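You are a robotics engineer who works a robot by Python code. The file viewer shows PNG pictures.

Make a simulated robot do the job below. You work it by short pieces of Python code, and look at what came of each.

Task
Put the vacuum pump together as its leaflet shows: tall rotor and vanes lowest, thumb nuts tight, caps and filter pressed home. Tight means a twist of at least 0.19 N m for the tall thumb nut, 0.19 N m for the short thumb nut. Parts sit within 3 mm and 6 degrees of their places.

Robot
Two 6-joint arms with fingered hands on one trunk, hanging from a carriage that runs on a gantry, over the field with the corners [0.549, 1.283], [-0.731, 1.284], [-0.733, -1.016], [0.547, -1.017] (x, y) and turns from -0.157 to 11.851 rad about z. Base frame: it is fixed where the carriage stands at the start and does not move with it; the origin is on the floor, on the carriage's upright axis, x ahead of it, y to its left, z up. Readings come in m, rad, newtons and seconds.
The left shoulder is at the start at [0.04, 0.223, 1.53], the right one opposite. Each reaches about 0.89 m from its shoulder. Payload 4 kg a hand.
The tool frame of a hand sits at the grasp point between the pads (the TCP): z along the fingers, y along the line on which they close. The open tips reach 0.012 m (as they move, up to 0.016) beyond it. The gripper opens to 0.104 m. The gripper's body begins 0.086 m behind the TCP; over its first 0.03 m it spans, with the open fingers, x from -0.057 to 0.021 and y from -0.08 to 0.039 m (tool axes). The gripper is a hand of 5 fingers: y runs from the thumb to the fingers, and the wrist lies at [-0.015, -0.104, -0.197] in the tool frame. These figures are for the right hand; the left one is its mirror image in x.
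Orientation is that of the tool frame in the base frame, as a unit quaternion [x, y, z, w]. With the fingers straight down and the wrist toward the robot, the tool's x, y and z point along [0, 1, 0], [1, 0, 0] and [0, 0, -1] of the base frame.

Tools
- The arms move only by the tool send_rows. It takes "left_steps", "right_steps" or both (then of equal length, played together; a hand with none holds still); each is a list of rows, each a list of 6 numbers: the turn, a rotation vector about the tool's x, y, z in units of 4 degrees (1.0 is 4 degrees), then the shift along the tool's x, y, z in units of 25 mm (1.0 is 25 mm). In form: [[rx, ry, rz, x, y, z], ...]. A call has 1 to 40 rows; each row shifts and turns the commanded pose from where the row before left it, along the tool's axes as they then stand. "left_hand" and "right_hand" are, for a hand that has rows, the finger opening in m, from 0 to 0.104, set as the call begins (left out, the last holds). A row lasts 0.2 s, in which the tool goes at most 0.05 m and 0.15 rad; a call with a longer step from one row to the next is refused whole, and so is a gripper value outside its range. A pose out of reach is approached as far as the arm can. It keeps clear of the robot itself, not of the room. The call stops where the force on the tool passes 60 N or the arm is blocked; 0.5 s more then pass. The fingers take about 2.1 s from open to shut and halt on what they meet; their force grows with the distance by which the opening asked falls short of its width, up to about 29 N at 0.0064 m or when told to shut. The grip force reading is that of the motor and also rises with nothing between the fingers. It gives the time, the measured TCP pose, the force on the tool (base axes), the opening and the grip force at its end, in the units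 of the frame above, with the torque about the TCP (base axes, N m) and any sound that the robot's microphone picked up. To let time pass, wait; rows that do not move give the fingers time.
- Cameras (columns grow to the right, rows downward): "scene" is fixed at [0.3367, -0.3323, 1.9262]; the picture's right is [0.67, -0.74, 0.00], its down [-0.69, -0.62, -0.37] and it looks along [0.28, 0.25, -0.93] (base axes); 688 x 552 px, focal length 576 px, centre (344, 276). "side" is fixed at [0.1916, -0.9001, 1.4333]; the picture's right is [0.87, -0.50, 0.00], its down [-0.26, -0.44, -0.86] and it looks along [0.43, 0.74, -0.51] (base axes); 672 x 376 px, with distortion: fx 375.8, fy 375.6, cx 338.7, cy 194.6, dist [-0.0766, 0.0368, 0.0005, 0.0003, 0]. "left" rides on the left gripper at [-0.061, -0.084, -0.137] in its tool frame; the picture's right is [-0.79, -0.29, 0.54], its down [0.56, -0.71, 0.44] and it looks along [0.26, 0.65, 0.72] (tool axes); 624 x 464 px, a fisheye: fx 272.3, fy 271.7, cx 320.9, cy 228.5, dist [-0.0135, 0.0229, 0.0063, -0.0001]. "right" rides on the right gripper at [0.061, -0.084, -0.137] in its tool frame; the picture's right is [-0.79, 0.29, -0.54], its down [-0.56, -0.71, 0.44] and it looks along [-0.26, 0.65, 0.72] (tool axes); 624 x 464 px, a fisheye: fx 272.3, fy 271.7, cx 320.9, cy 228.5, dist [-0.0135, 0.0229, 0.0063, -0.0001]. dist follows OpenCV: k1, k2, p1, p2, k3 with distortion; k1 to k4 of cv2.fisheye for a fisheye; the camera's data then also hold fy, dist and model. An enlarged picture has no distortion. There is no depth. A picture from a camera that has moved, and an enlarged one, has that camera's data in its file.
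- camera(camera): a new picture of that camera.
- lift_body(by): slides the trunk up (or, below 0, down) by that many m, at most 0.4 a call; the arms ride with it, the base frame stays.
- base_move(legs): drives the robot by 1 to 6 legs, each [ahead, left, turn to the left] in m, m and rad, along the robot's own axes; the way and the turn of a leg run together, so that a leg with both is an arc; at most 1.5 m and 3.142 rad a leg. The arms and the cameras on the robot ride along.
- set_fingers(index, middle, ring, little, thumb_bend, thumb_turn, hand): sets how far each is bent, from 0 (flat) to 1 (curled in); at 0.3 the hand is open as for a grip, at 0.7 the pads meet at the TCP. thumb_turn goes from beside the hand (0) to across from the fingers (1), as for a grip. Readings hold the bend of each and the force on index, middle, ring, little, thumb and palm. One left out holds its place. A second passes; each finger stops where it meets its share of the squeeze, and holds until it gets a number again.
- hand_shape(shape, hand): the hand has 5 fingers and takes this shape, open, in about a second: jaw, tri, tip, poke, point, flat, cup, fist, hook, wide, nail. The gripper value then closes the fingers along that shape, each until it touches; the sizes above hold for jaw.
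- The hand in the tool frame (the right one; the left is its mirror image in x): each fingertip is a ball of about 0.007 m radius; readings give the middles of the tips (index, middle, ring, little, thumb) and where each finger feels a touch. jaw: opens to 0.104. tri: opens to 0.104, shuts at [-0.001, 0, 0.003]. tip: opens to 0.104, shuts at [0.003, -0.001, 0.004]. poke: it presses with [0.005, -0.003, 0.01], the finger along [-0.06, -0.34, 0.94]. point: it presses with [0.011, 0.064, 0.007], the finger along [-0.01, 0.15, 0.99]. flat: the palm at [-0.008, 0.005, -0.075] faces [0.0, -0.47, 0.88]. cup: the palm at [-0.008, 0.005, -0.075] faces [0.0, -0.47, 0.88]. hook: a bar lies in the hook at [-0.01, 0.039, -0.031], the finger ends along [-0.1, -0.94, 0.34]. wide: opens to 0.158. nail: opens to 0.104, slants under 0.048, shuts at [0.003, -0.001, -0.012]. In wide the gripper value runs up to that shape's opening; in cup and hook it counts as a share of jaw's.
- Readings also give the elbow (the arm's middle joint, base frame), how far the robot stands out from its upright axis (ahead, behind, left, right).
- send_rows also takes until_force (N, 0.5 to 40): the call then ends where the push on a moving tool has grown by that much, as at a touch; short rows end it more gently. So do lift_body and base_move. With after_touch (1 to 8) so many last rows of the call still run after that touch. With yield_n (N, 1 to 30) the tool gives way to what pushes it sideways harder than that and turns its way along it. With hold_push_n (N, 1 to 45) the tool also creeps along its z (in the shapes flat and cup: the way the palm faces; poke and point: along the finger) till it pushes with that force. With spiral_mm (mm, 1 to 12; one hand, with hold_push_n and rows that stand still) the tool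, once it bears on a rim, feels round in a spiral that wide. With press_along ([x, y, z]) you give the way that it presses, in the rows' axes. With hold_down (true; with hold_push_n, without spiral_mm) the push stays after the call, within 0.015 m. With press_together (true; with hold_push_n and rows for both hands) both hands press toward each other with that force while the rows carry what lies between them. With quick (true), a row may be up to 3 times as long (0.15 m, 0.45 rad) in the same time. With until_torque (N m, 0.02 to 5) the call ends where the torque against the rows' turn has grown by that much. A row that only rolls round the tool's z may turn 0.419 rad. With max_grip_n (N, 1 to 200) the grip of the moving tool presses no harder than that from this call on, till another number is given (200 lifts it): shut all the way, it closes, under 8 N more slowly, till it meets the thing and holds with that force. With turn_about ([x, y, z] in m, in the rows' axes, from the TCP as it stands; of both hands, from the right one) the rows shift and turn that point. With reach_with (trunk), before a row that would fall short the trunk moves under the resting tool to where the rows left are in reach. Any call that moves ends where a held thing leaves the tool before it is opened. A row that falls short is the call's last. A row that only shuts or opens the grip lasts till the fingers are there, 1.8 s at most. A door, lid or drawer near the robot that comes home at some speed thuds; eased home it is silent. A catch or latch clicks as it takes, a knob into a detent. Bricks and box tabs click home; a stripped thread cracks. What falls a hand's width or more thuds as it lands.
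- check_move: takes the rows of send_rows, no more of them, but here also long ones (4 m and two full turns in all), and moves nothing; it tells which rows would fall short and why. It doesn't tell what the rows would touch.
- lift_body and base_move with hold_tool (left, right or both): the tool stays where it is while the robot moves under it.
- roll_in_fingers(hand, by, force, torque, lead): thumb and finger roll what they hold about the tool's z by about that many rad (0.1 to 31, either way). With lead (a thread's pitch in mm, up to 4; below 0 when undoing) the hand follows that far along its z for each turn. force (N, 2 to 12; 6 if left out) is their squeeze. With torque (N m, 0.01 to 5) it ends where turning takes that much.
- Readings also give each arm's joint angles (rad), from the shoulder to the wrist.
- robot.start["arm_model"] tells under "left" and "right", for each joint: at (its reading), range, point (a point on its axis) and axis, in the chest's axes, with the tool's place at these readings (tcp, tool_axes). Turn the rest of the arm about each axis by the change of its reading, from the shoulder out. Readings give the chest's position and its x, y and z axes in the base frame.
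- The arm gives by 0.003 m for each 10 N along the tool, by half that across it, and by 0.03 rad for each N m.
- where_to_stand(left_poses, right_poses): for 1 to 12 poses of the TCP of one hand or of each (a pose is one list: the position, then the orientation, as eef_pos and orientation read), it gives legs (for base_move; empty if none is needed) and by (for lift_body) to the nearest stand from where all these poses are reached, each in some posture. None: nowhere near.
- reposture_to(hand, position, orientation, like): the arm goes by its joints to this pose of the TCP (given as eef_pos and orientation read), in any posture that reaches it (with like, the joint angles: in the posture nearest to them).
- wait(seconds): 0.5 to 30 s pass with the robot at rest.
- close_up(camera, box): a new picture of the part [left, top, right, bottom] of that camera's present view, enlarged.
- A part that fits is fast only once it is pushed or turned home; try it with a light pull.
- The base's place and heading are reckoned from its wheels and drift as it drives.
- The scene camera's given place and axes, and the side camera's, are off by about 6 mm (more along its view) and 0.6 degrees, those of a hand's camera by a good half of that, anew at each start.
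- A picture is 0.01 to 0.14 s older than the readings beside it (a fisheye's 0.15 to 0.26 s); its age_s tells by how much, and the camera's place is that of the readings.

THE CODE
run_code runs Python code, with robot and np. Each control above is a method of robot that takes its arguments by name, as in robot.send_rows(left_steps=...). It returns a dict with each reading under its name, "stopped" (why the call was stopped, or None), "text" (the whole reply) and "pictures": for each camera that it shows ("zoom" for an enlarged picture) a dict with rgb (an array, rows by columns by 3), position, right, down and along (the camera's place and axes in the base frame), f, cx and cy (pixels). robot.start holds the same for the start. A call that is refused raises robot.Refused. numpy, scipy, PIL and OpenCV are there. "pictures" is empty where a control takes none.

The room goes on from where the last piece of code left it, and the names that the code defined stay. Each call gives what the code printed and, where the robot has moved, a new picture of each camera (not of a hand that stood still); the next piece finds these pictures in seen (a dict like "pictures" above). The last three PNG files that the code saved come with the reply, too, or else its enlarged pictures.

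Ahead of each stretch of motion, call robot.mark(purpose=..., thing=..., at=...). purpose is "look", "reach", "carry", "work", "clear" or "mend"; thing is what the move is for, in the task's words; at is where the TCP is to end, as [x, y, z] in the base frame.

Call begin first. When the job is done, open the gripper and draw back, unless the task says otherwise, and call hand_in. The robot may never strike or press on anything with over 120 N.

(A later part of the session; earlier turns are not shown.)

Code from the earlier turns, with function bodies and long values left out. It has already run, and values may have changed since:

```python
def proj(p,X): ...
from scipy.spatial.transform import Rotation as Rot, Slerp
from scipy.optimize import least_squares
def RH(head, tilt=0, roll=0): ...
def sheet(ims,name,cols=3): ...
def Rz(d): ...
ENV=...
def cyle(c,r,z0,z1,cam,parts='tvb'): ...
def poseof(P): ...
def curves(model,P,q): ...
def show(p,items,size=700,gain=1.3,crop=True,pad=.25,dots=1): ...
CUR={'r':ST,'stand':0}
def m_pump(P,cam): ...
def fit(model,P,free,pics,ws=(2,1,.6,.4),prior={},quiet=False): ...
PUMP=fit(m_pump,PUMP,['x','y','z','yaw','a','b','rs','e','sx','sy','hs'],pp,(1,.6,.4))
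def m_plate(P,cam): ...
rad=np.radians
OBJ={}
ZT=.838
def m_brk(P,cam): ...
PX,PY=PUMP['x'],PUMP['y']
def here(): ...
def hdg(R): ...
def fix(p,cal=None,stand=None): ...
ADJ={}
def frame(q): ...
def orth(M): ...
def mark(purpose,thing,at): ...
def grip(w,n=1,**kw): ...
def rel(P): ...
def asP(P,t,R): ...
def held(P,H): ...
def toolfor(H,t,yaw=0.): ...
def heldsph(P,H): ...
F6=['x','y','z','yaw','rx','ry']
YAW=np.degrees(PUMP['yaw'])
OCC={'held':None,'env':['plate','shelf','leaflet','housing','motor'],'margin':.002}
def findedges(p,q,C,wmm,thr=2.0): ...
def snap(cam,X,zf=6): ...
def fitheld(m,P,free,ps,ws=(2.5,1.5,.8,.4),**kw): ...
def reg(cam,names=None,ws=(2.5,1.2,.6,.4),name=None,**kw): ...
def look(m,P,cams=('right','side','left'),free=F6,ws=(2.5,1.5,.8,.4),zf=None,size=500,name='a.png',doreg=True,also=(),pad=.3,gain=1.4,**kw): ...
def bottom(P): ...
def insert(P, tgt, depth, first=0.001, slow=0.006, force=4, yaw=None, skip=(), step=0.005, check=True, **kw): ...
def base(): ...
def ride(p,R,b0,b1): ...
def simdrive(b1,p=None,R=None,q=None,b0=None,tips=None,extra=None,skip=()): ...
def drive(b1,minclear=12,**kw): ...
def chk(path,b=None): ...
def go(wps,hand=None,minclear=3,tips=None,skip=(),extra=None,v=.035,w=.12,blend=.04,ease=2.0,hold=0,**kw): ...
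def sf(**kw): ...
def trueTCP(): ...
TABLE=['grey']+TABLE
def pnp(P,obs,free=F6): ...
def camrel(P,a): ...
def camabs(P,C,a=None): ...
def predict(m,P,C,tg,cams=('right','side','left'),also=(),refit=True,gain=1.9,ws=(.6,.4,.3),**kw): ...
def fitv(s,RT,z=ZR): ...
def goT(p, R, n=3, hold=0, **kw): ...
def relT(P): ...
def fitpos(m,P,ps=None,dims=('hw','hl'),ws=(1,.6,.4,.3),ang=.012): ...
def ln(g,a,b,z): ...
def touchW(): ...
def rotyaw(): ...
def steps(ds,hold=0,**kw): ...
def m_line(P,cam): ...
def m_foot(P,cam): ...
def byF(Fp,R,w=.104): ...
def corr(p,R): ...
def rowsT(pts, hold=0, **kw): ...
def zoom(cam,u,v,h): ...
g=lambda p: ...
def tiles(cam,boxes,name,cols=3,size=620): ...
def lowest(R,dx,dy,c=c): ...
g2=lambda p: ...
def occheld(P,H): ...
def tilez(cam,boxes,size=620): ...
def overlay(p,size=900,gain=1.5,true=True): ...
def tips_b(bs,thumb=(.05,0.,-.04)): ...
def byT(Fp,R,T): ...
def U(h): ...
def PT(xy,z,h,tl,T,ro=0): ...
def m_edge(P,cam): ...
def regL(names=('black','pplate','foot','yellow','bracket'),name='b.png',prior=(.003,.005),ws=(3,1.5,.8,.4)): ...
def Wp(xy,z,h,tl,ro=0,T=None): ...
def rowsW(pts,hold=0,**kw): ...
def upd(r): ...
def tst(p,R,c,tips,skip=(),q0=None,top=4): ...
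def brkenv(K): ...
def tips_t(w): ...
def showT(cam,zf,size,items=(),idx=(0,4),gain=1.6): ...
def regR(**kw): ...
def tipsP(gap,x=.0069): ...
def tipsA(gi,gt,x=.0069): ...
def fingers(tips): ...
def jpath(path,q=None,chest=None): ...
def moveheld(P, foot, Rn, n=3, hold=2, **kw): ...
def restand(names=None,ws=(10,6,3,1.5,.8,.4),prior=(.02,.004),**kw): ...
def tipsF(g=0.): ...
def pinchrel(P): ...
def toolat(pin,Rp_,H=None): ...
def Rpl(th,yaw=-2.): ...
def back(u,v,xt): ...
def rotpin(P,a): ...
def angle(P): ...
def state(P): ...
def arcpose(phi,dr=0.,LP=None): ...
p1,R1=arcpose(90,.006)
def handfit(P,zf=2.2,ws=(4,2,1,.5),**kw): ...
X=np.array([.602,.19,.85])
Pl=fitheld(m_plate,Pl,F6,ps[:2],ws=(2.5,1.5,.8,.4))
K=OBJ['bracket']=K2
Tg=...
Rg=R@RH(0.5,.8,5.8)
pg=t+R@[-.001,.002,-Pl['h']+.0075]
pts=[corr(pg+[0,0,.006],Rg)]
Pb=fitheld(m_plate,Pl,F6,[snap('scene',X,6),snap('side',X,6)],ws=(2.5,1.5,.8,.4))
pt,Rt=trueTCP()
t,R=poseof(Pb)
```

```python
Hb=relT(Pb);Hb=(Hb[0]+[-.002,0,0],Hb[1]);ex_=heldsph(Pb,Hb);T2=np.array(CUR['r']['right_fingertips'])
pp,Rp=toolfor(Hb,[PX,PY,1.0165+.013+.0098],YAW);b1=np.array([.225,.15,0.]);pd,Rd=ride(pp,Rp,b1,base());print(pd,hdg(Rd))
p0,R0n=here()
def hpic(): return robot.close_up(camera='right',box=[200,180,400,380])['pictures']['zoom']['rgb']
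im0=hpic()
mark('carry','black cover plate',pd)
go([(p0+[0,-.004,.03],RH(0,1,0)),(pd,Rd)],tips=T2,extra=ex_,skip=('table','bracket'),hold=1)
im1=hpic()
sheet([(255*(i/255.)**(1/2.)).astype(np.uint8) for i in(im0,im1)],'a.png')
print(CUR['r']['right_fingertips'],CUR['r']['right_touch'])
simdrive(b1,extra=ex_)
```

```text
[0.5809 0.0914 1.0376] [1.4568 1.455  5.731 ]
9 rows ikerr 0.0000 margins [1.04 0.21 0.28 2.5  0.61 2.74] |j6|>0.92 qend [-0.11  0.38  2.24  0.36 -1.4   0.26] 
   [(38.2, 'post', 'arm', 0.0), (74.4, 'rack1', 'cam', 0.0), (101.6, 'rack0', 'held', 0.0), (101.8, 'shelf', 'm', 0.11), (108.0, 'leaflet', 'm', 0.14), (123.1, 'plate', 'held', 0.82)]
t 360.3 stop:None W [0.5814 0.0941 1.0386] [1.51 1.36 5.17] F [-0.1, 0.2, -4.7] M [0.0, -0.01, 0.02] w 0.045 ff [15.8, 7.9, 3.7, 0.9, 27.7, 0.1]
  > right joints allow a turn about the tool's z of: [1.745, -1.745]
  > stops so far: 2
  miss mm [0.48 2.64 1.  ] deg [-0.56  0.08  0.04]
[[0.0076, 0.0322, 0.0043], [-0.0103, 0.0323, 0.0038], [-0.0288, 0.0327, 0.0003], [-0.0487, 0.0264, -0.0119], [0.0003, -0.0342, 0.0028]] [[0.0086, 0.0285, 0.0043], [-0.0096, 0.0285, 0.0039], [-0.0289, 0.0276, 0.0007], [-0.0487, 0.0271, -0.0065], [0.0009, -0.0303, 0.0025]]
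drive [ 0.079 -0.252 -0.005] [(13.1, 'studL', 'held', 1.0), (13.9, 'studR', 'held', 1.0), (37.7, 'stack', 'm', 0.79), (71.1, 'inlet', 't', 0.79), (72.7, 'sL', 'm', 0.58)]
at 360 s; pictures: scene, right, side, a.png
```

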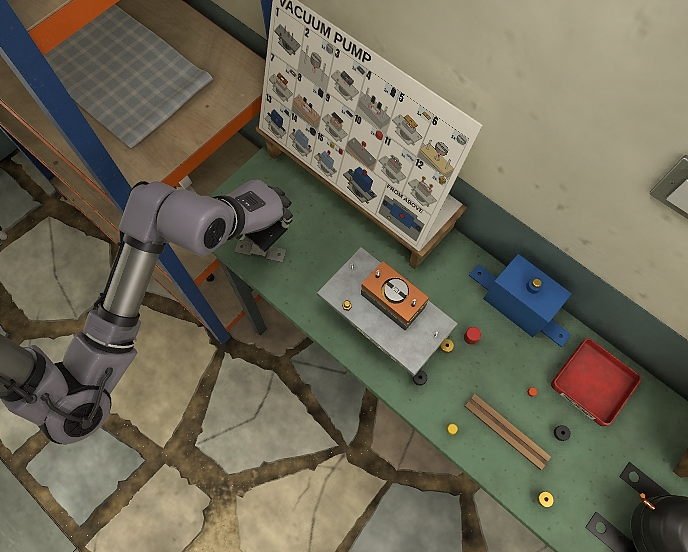

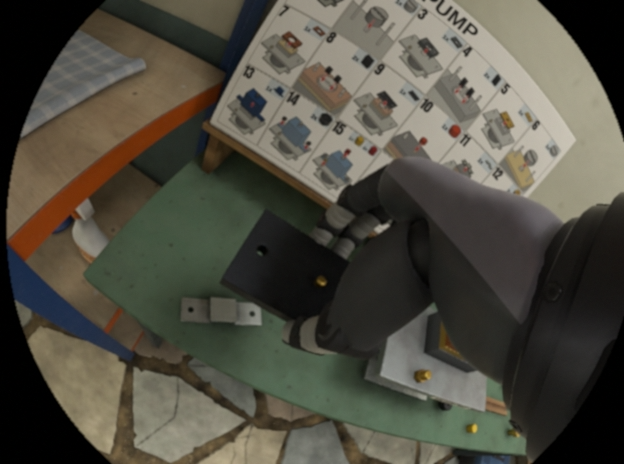

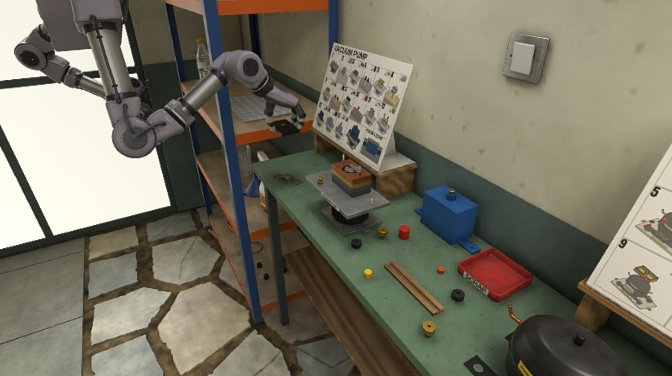

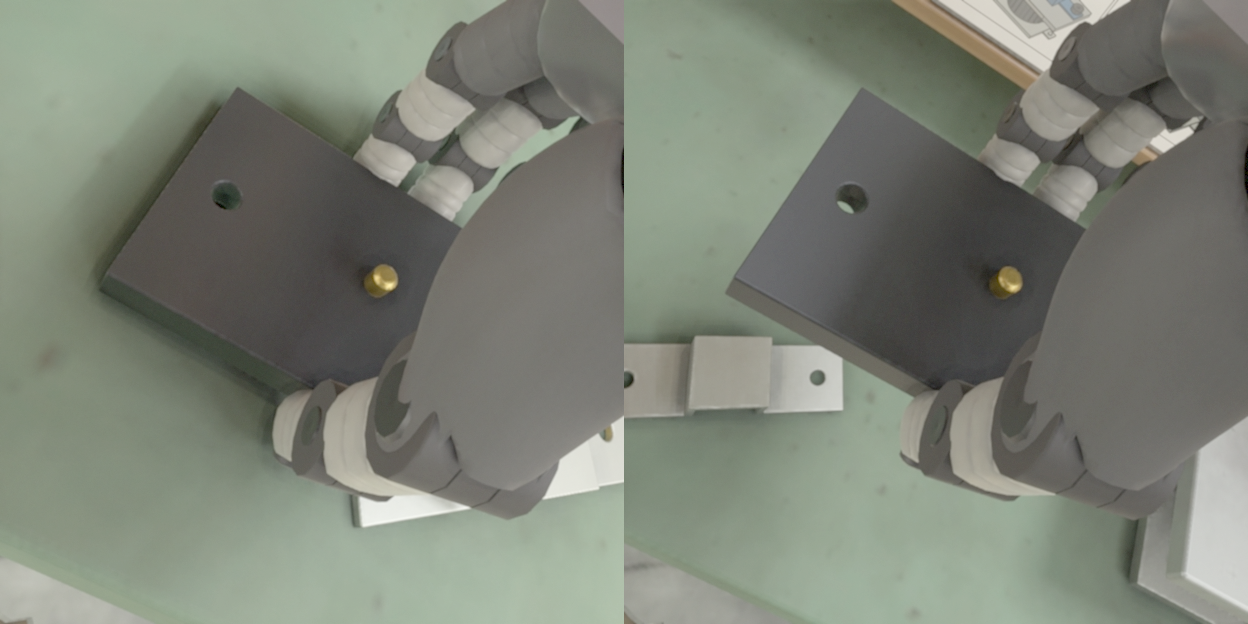

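```python
mark('carry','black cover plate',pp)
drive(b1,extra=ex_,minclear=10)
im2=hpic();sheet([(255*(i/255.)**(1/2.)).astype(np.uint8) for i in(im1,im2)],'c.png')
Pb=held(Pb,Hb);occheld(Pb,Hb)
K2=fit(m_brk,K,['x','y','yaw'],[snap('scene',poseof(K)[0],6),snap('side',poseof(K)[0],6)],ws=(2.5,1.5,.8,.4));K=OBJ['bracket']=K2;ENV['bracket']=brkenv(K)
restand(prior=(.02,.02),name='b.png');print(base())
pt,Rt=trueTCP();Pb=asP(Pb,pt+Rt@Hb[0],Rt@Hb[1])
Pb=look(m_plate,Pb,cams=('right','side','scene'),doreg=False,ws=(3,1.5,.8,.4),size=620,gain=1.9)
print(np.round((poseof(Pb)[0]-[PX,PY,1.0165+.0098])*1000,2))
```

```text
drive [ 0.079 -0.252 -0.005] [(13.1, 'studL', 'held', 1.0), (13.9, 'studR', 'held', 1.0), (37.7, 'stack', 'm', 0.79), (71.1, 'inlet', 't', 0.79), (72.7, 'sL', 'm', 0.58)]
t 362.8 stop:None W [ 0.6603 -0.1545  1.0397] [1.35 1.35 5.17] F [0.2, 0.2, -3.9] M [0.02, -0.01, 0.01] w 0.0439 ff [16.5, 8.3, 3.6, 0.5, 28.6, 0.0]
  > stops so far: 2
  base [0.2261 0.1548 0.1817]
{'x': 595.15, 'y': 129.9, 'yaw': 28.3} [('scene', 439, 0.57), ('side', 423, 0.86)]
['bracket', 'yellow', 'blackN2', 'orange']
right reg [-1.08  1.43  0.23] [-0.16  0.28 -0.13] [(420, 0.94), (126, 0.98), (146, 0.77), (109, 0.97)]
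stand [2.2708 0.6294 0.0616] dz -0.9788505427459349
[0.2273 0.1565 0.0501]
{'x': 661.33, 'y': -154.25, 'z': 1039.68, 'yaw': -0.93, 'rx': 0.17, 'ry': -0.49} [('right', 138, 0.95), ('side', 242, 0.73), ('scene', 14, 0.36)]
[ 2.56  8.76 13.38]
at 363 s; pictures: scene, right, left, side, c.png, b.png, a.png
```

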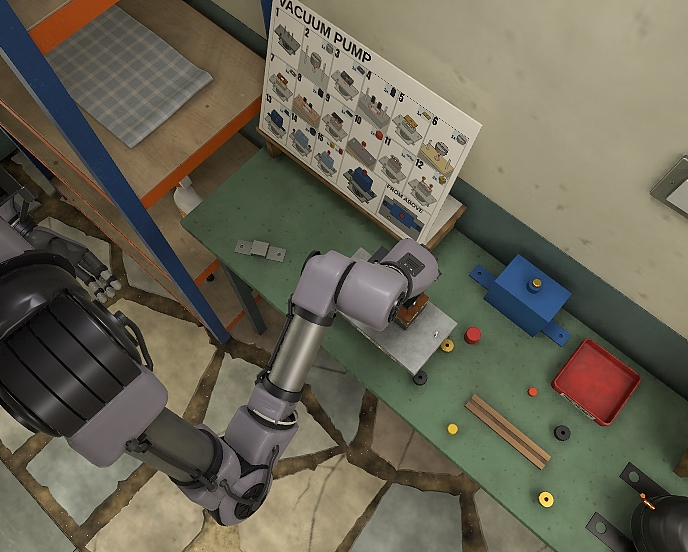

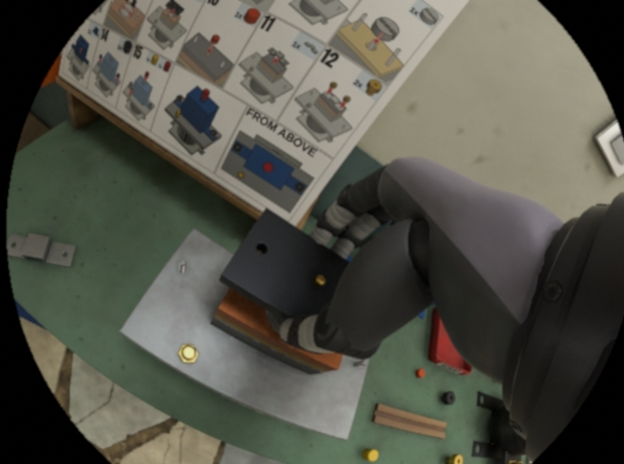

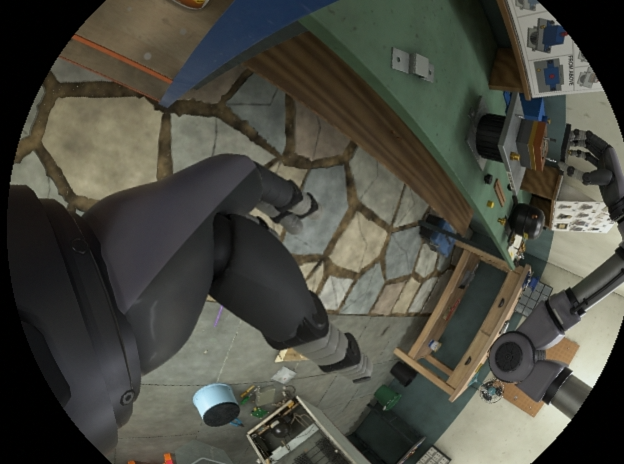

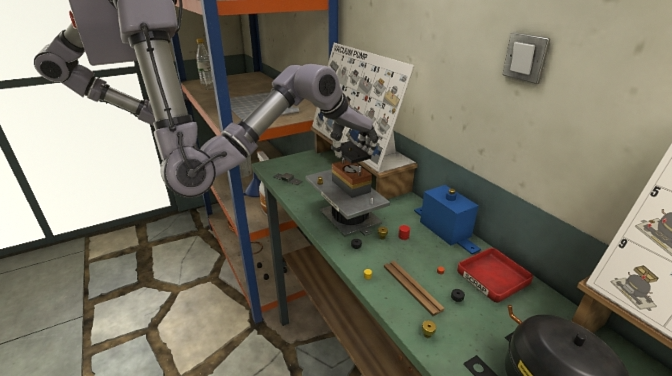

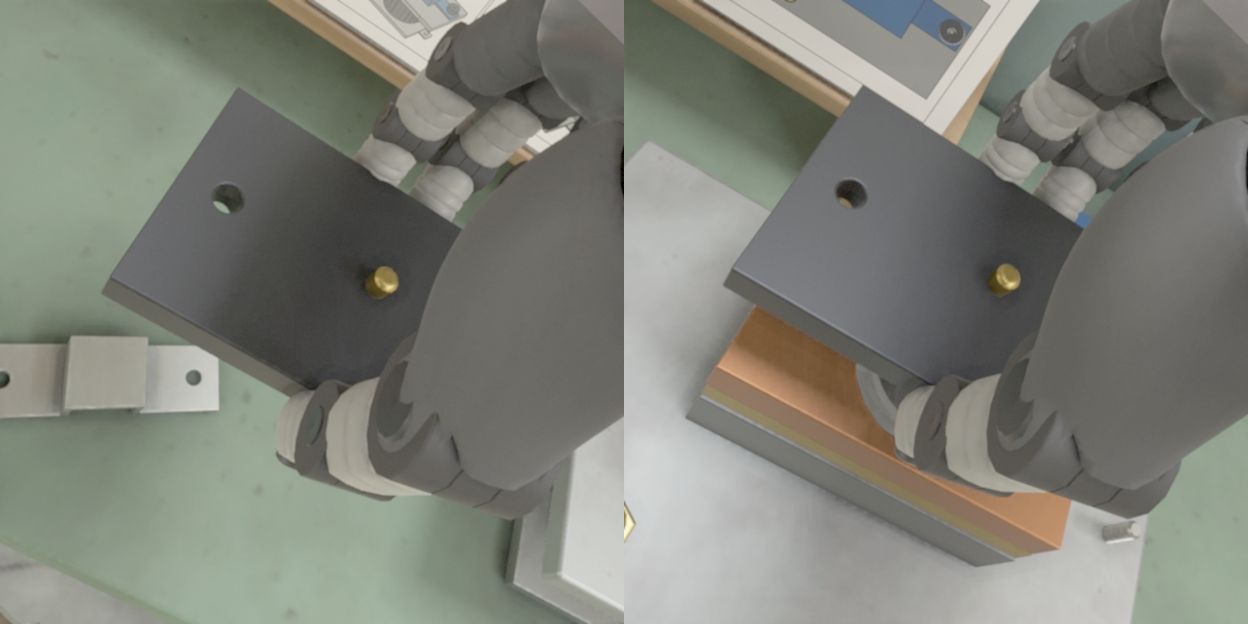

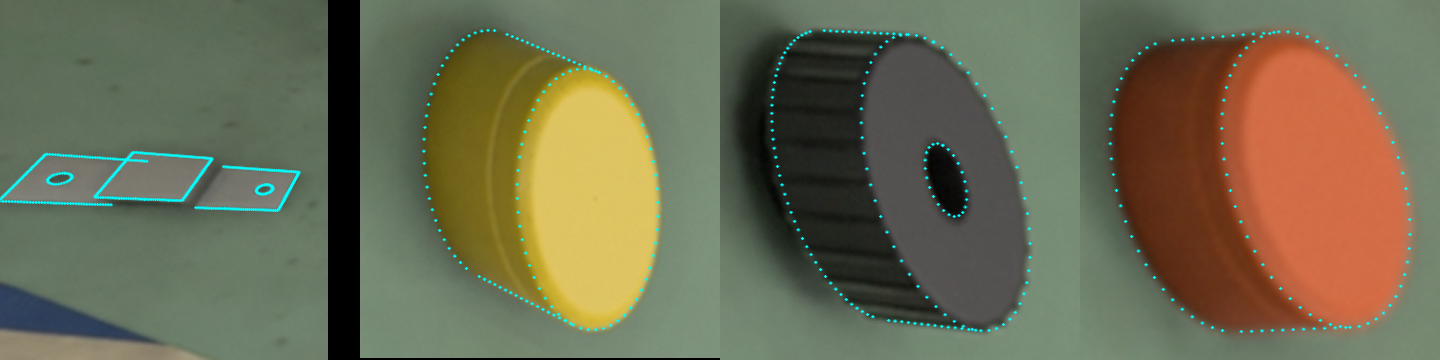

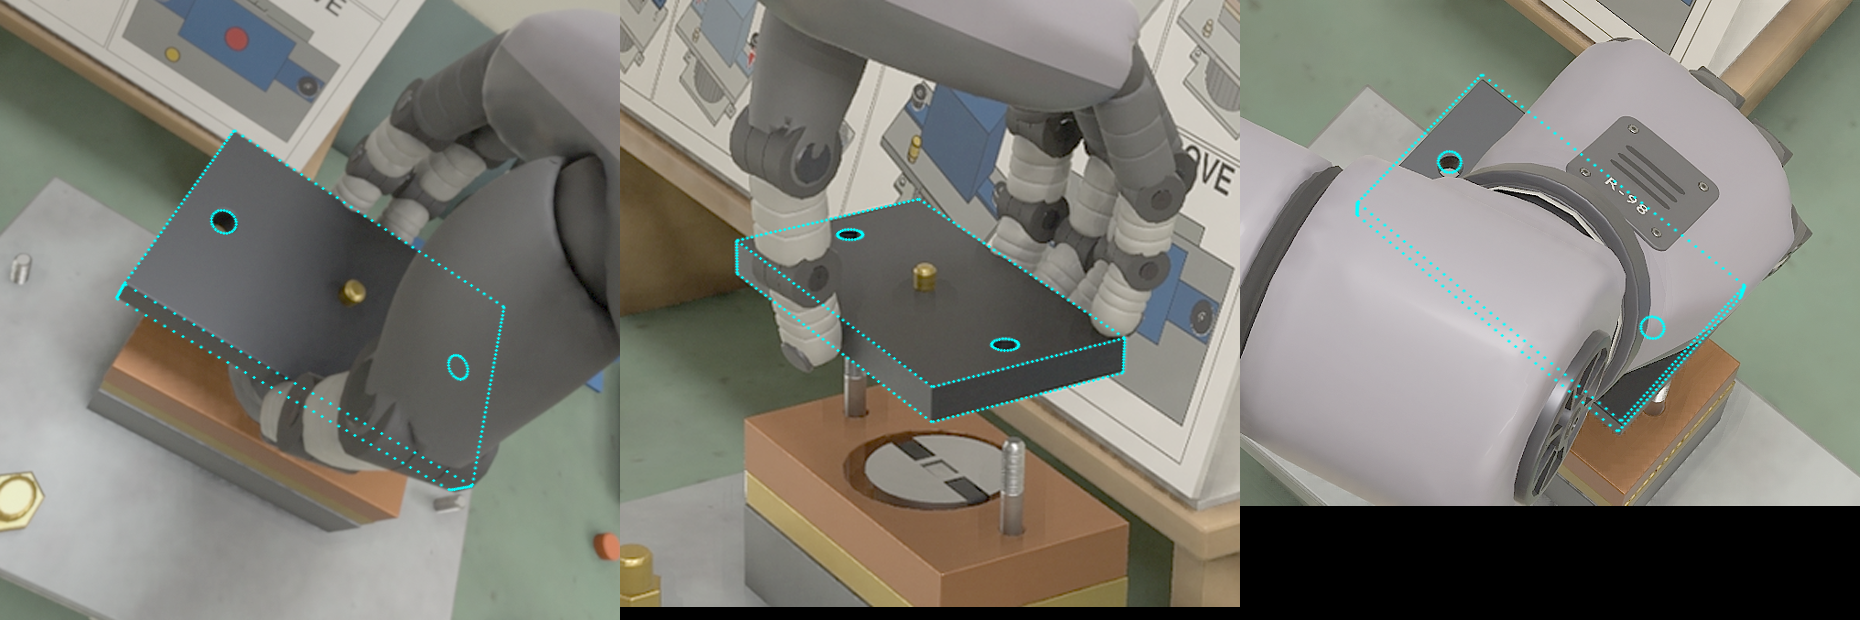

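```python
tgt=np.array([PX,PY,1.0165])
moveheld(Pb,tgt+[0,0,.0025],Rz(YAW),n=3)
Cb=camrel(Pb,ADJ['right'])
Pb=held(Pb,Hb);occheld(Pb,Hb)
def regP(extra=()):
    return reg('right',['pump','pplate']+[n for n in TABLE if n!='brown']+list(extra))
regP();ADJ.pop('left',None);reg('left',ws=(8,4,2,1,.5))
Pb=camabs(Pb,Cb);print('pred',np.round((bottom(Pb)-tgt)*1000,2))
Pb=look(m_plate,Pb,cams=('right','side','left'),doreg=False,ws=(1.5,.8,.4),size=620,gain=1.9,also=[(m_pump,PUMP)],pad=.05)
print(np.round((bottom(Pb)-tgt)*1000,2))
sheet([show(p,[(m_plate,Pb),(m_plate,OBJ['brown'])],620,pad=.05,gain=1.9,dots=.5) for p in look.ps],'a.png')
```

```text
t 364.3 stop:None W [ 0.6601 -0.1625  1.0283] [2.13 0.98 4.93] F [-0.3, -0.2, -5.1] M [-0.02, -0.01, 0.0] w 0.0439 ff [16.6, 8.5, 3.6, 0.2, 28.8, 0.0]
  > right joints allow a turn about the tool's z of: [1.745, -1.745]
  > stops so far: 2
['pplate', 'bracket', 'yellow', 'blackN2', 'orange']
right reg [ 0.58  1.03 -0.74] [-0.07  0.28 -0.07] [(159, 0.62), (391, 0.94), (126, 0.98), (72, 0.6), (109, 0.98)]
['housing', 'bracket', 'yellow', 'blackN1', 'blackN2', 'brassN2', 'orange', 'brown']
left reg [-1.45 -2.54  1.67] [-0.11 -0.01 -0.1 ] [(267, 0.8), (422, 0.61), (127, 0.84), (157, 0.78), (142, 0.63), (157, 0.85), (34, 0.41), (257, 0.78)]
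pred [1.   0.06 2.65]
{'x': 658.84, 'y': -163.78, 'z': 1029.41, 'yaw': -0.07, 'rx': -0.07, 'ry': -0.17} [('right', 152, 0.72), ('side', 241, 0.59), ('left', 249, 0.66)]
[ 0.11 -0.78  3.08]
at 364 s; pictures: scene, right, side, a.png
```

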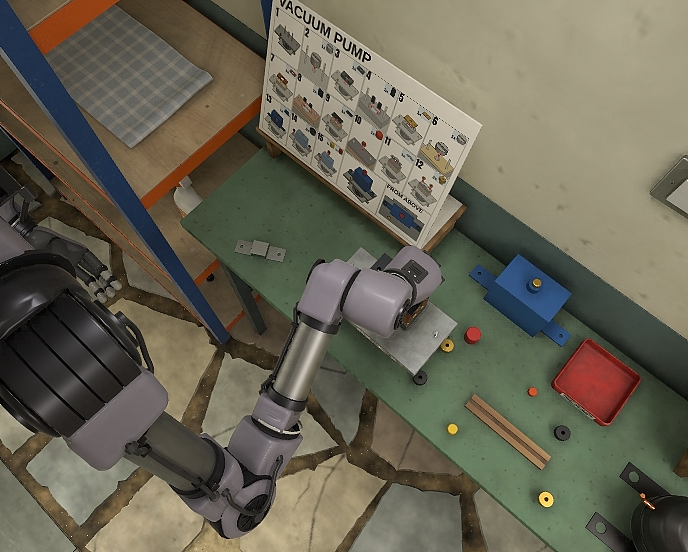

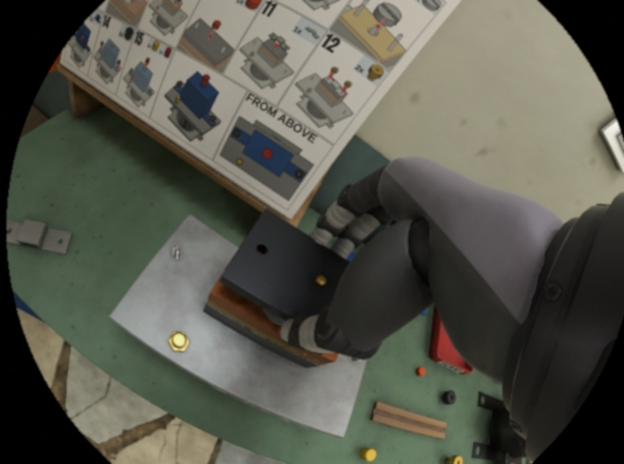

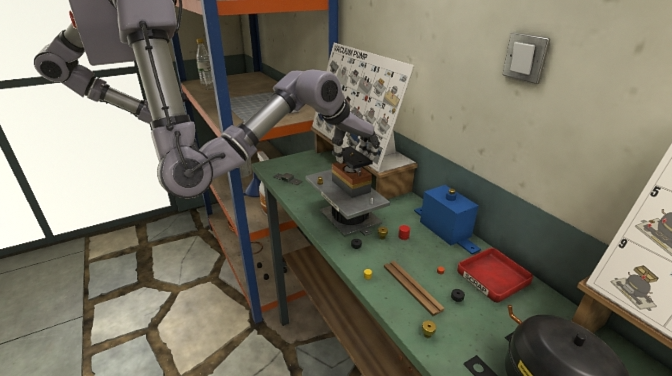

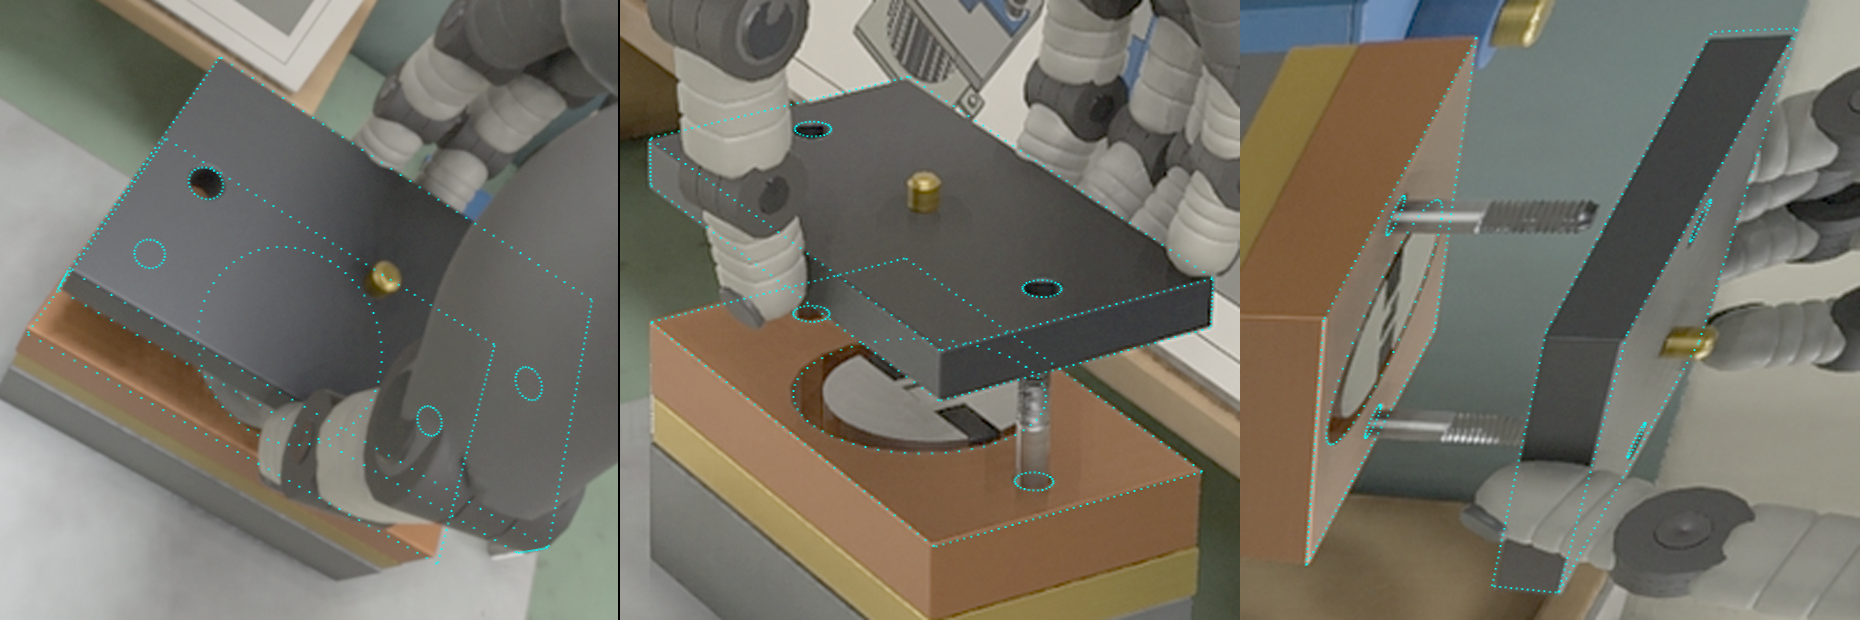

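```python
def m_studs(P,cam):
    out=[]
    for s in(-1,1): out+=cyle([0,s*.04006],P['rs'],P['z0'],P['z1'],cam,'v')
    return out
STUDS=dict(x=PX,y=PY,z=0.,yaw=rad(YAW),rs=.00295,z0=.9905,z1=1.001)
def localize(p,items,ws=(1.5,.8,.4),quiet=False):
    q=fix(p);pos=q['position'].copy();Rc0=orth(frame(q));a={'nom':(p['position'].copy(),orth(frame(p))),'pose':(pos,Rc0),'key':None};p=dict(p,adj=a);x=np.zeros(3)
    def setx(x): a['pose']=(pos,Rot.from_rotvec(x).as_matrix()@Rc0)
    for w in ws:
        q=fix(p);C=[c for m,P in items for c in curves(m,P,q)];e,n,ok,ppm=findedges(p,q,C,w);X=np.vstack(C)
        def f(x): setx(x);return np.r_[(((proj(fix(p),X)-e)*n).sum(1)/max(ppm*.12,.6))[ok],(Rc0.T@x)[2]/.0005,x/.01]
        x=least_squares(f,x,loss='cauchy',f_scale=max(1,w*2),x_scale=1e-3).x;r=f(x)[:-4]
    d=np.linalg.norm(X.mean(0)-pos)
    if not quiet: print(p['cam'],'local shift mm',np.round((Rc0.T@x)[:2]*d*1000,2),len(r),round(float((np.abs(r)<1.5).mean()),2))
    return p
BR=dict(OBJ['brown'],parts='tvb')
def looklocal(m,P,items,cams=('right','side','left'),zf=None,c=None,ws=(1.5,.8,.4),free=F6,size=620,pad=.05,gain=1.9,name='a.png',**kw):
    zf={'right':2.2,'side':6,'left':9,'scene':6,**(zf or {})};c=(poseof(P)[0]+poseof(items[0][1])[0])/2-[0,0,.008] if c is None else c
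    ps=[localize(snap(k,c,zf[k]),items) for k in cams];P=fitheld(m,P,free,ps,ws,**kw);looklocal.ps=ps
    sheet([show(p,[(m,P)]+list(items),size,pad=pad,gain=gain,dots=.5) for p in ps],name);return P
occheld(Pb,rel(Pb))
Pb=looklocal(m_plate,Pb,[(m_plate,BR),(m_studs,STUDS)])
print(np.round((bottom(Pb)-tgt)*1000,2))
for k in((0,1),(0,2),(1,2)):
    Pk=fitheld(m_plate,Pb,F6,[looklocal.ps[i] for i in k],(.8,.4),quiet=True);print(k,np.round((bottom(Pk)-tgt)*1000,2),np.round(np.degrees([Pk['yaw'],Pk['rx'],Pk['ry']]),2))
```

```text
right local shift mm [-1.3   0.54] 98 0.95
side local shift mm [-0.33  0.34] 313 0.96
left local shift mm [ 0.96 -0.57] 414 0.78
{'x': 658.21, 'y': -164.71, 'z': 1029.39, 'yaw': 0.17, 'rx': -0.22, 'ry': -0.12} [('right', 153, 0.65), ('side', 244, 0.86), ('left', 252, 0.86)]
[-0.53 -1.74  3.06]
(0, 1) [-0.47 -1.7   3.04] [ 0.06 -0.33  0.11]
(0, 2) [-0.49 -1.7   3.03] [-0.08 -0.19 -0.15]
(1, 2) [-0.58 -1.77  3.06] [ 0.37 -0.22 -0.17]
at 364 s; pictures: a.png
```

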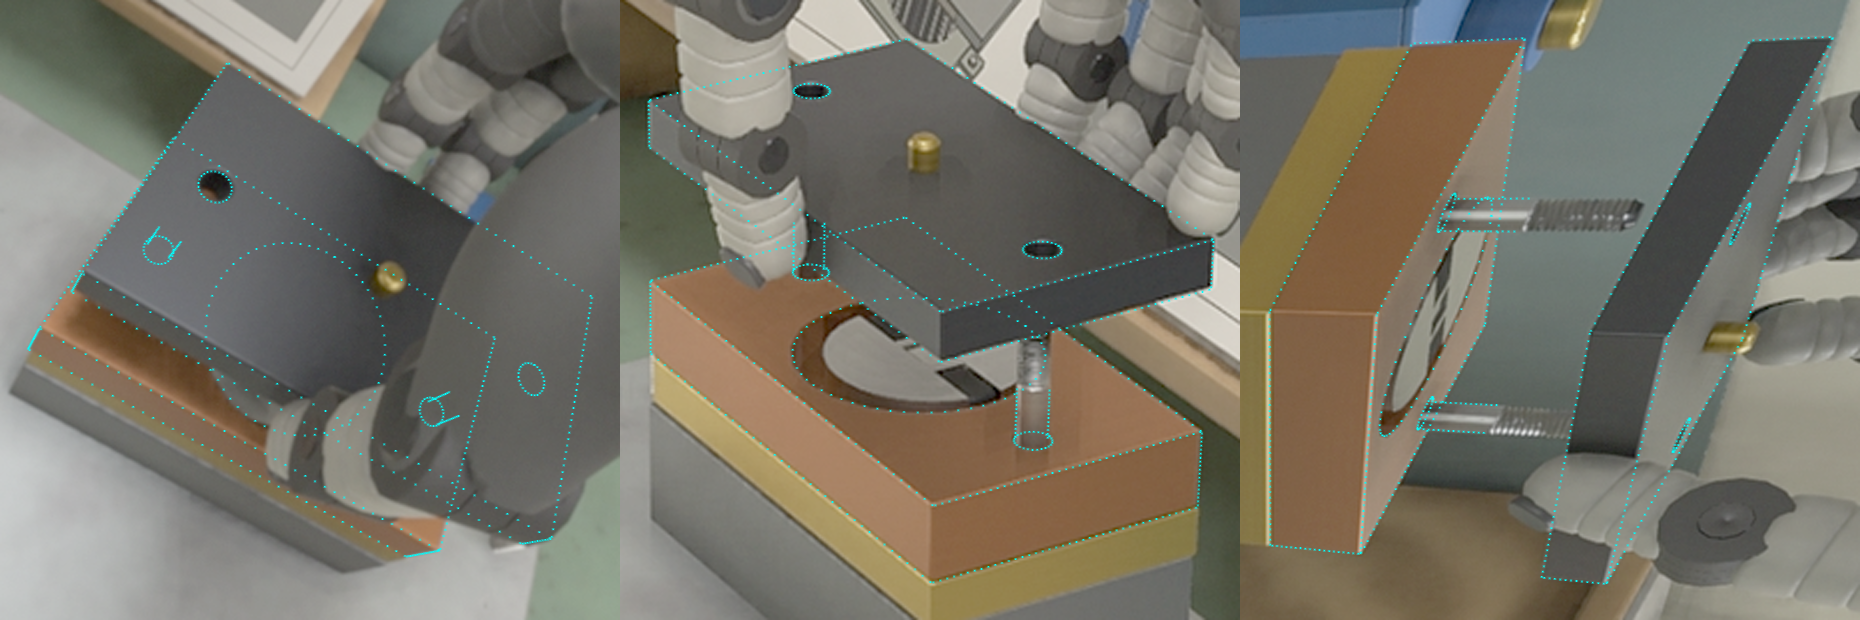

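```python
Cb=camrel(Pb,looklocal.ps[0]['adj'])
p0,R0n=here()
steps([[.5,1.7,-.5],[.5,1.7,-1.5],[.5,1.7,-3],[.5,1.7,-4.5],[.5,1.7,-7],[.5,1.7,-10],[.5,1.7,-13],[.5,1.7,-15]],hold=2,until_force=4)
dz=here()[0][2]-p0[2]
Pb=dict(Pb,x=PX,y=PY,z=Pb['z']+dz);occheld(Pb,rel(Pb));regP();reg('left')
Pb=looklocal(m_plate,Pb,[(m_plate,BR),(m_studs,STUDS)])
print(np.round((bottom(Pb)-[PX,PY,.990])*1000,2))
```

```text
t 366.4 stop:None W [ 0.6601 -0.1611  1.0147] [2.05 0.98 4.93] F [0.6, -0.2, -4.6] M [-0.02, 0.0, -0.04] w 0.0439 ff [17.2, 8.6, 3.3, 0.4, 28.3, 0.0]
  > right joints allow a turn about the tool's z of: [1.745, -1.745]
  > stops so far: 2
  tip [ 0.6932 -0.1517  1.012 ] [array([ 0.6886, -0.151 ,  1.0122]), array([ 0.6899, -0.1702,  1.01  ]), array([ 0.6892, -0.188 ,  1.0114]), array([ 0.6891, -0.2125,  1.016 ]), array([ 0.6307, -0.1615,  1.0108])]
['pplate', 'bracket', 'yellow', 'orange']
right reg [-0.17  0.87  1.38] [-0.1   0.19 -0.13] [(161, 0.64), (366, 0.93), (126, 0.93), (109, 0.97)]
['housing', 'bracket', 'yellow', 'blackN1', 'blackN2', 'brassN2', 'orange', 'brown']
left reg [-0.88 -0.24 -4.52] [-0.24 -0.23 -0.04] [(161, 0.48), (210, 0.6), (29, 0.59), (56, 0.3), (85, 0.58), (110, 0.37), (55, 0.42), (89, 0.4)]
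right local shift mm [-1.22  0.78] 65 0.92
side local shift mm [-0.31  0.3 ] 264 0.9
left local shift mm [ 2.21 -1.12] 112 0.53
{'x': 658.49, 'y': -162.79, 'z': 1015.39, 'yaw': 0.37, 'rx': 0.79, 'ry': 0.21} [('right', 152, 0.66), ('side', 246, 0.75), ('left', 73, 0.37)]
[-0.31  0.35 15.55]
at 366 s; pictures: scene, right, side, a.png
```

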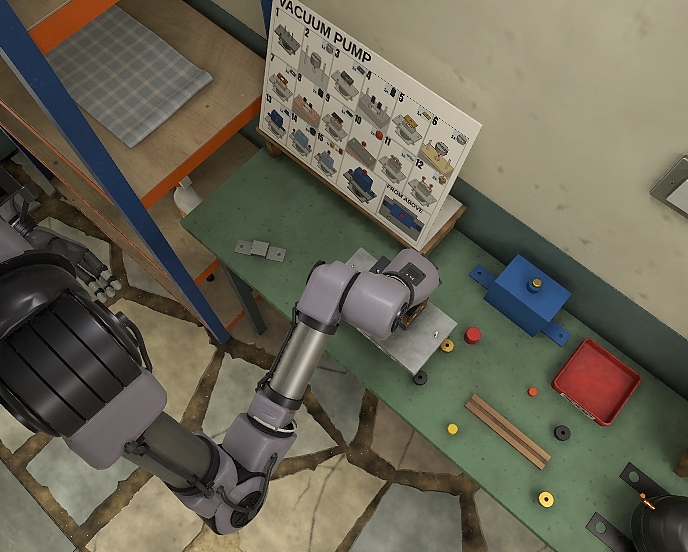

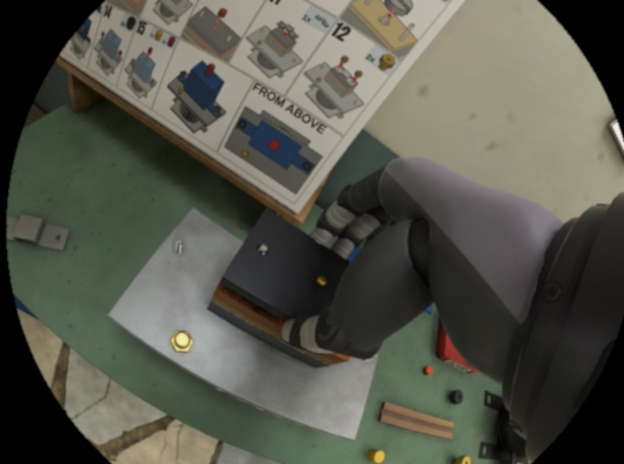

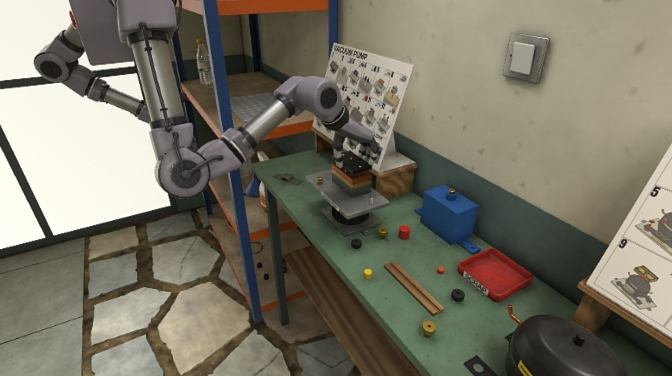

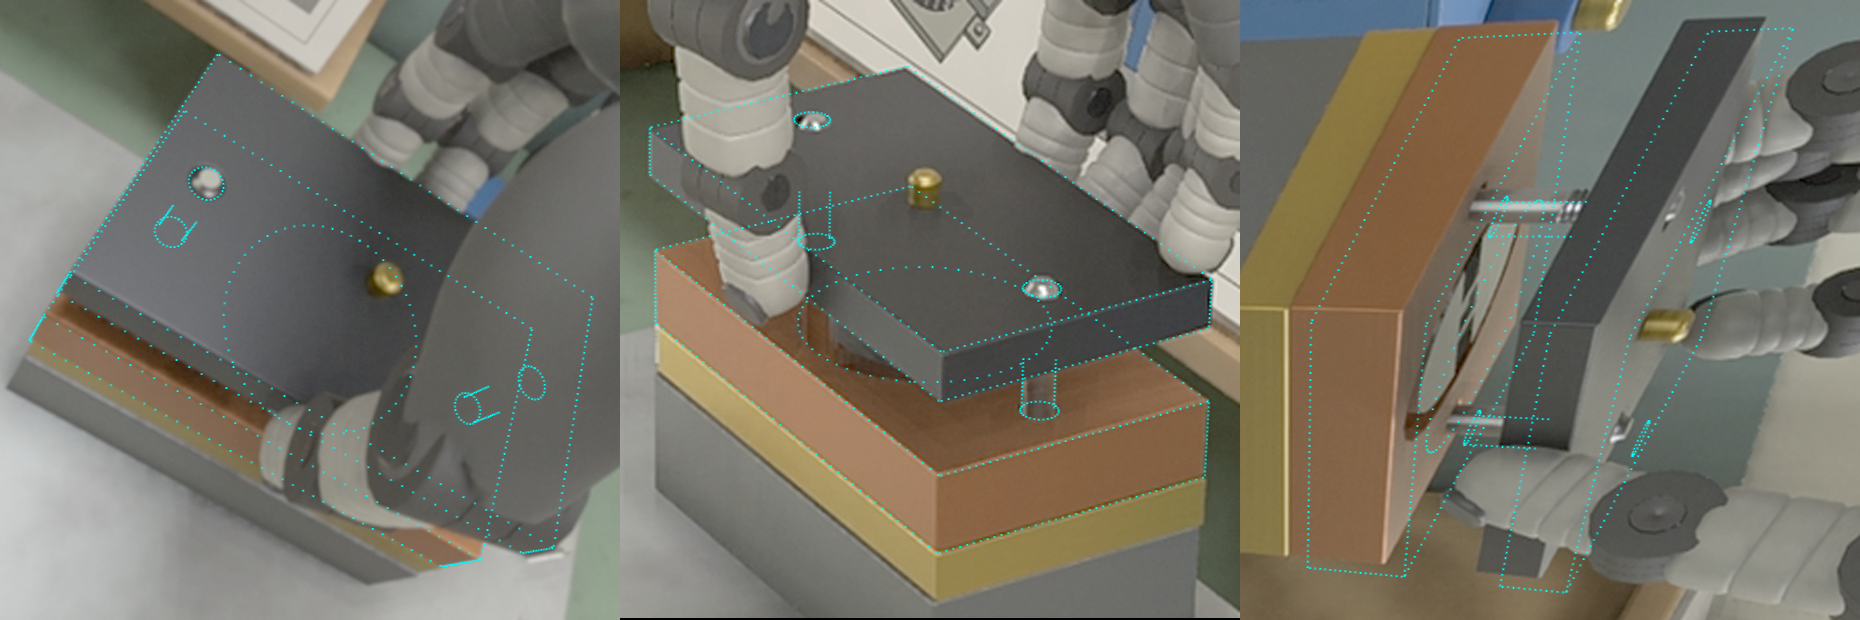

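```python
def regLc():
    ADJ.pop('left',None);return reg('left',ws=(8,4,2,1,.5))
regLc()
Pb=looklocal(m_plate,Pb,[(m_plate,BR),(m_studs,STUDS)],name='b.png')
e=np.array([PX,PY,.990])-bottom(Pb);print(np.round(-e*1000,2))
mark('carry','black cover plate',here()[0]+e)
insert(Pb,[PX,PY],-e[2]+.003,force=6,check=False,step=.003)
OCC['held']=None
Pn=dict(Pb,x=PX,y=PY,z=.9998,rx=0,ry=0,yaw=rad(YAW))
sheet([show(snap(k,[PX,PY,.995],z),[(m_plate,Pn)],620,pad=.1,gain=1.9,dots=.5) for k,z in(('side',6),('left',9))],'a.png')
```

```text
['housing', 'bracket', 'yellow', 'blackN1', 'blackN2', 'brassN2', 'orange', 'brown']
left reg [-1.97 -2.25  2.22] [-0.08  0.01 -0.08] [(261, 0.77), (422, 0.68), (127, 0.84), (157, 0.75), (141, 0.57), (157, 0.81), (31, 0.29), (180, 0.61)]
right local shift mm [-1.2   0.74] 65 0.94
side local shift mm [-0.35  0.31] 265 0.88
left local shift mm [ 0.78 -0.76] 324 0.79
{'x': 658.65, 'y': -162.7, 'z': 1015.03, 'yaw': 0.69, 'rx': 0.89, 'ry': -0.05} [('right', 140, 0.74), ('side', 244, 0.79), ('left', 254, 0.8)]
[-0.11  0.46 15.2 ]
t 368.9 stop:stopped in row 9 (right hand): the force on the tool changed by as much as was asked; the commanded pose now lies on the row's line, as far along as the tool got W [ 0.66   -0.1607  0.9994] [1.56 1.04 5.01] F [0.3, -0.4, -4.4] M [-0.01, 0.05, -0.03] w 0.044 ff [16.7, 8.3, 3.8, 0.1, 28.8, 0.0]
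  > right joints allow a turn about the tool's z of: [1.745, -1.745]
  > stops so far: 2
  > stopped in row 9 (right hand): the force on the tool changed by as much as was asked; the commanded pose now lies on the row's line, as far along as the tool got
  moved mm [ -0.1   0.4 -15.3]
at 369 s; pictures: scene, right, side, b.png, a.png
```

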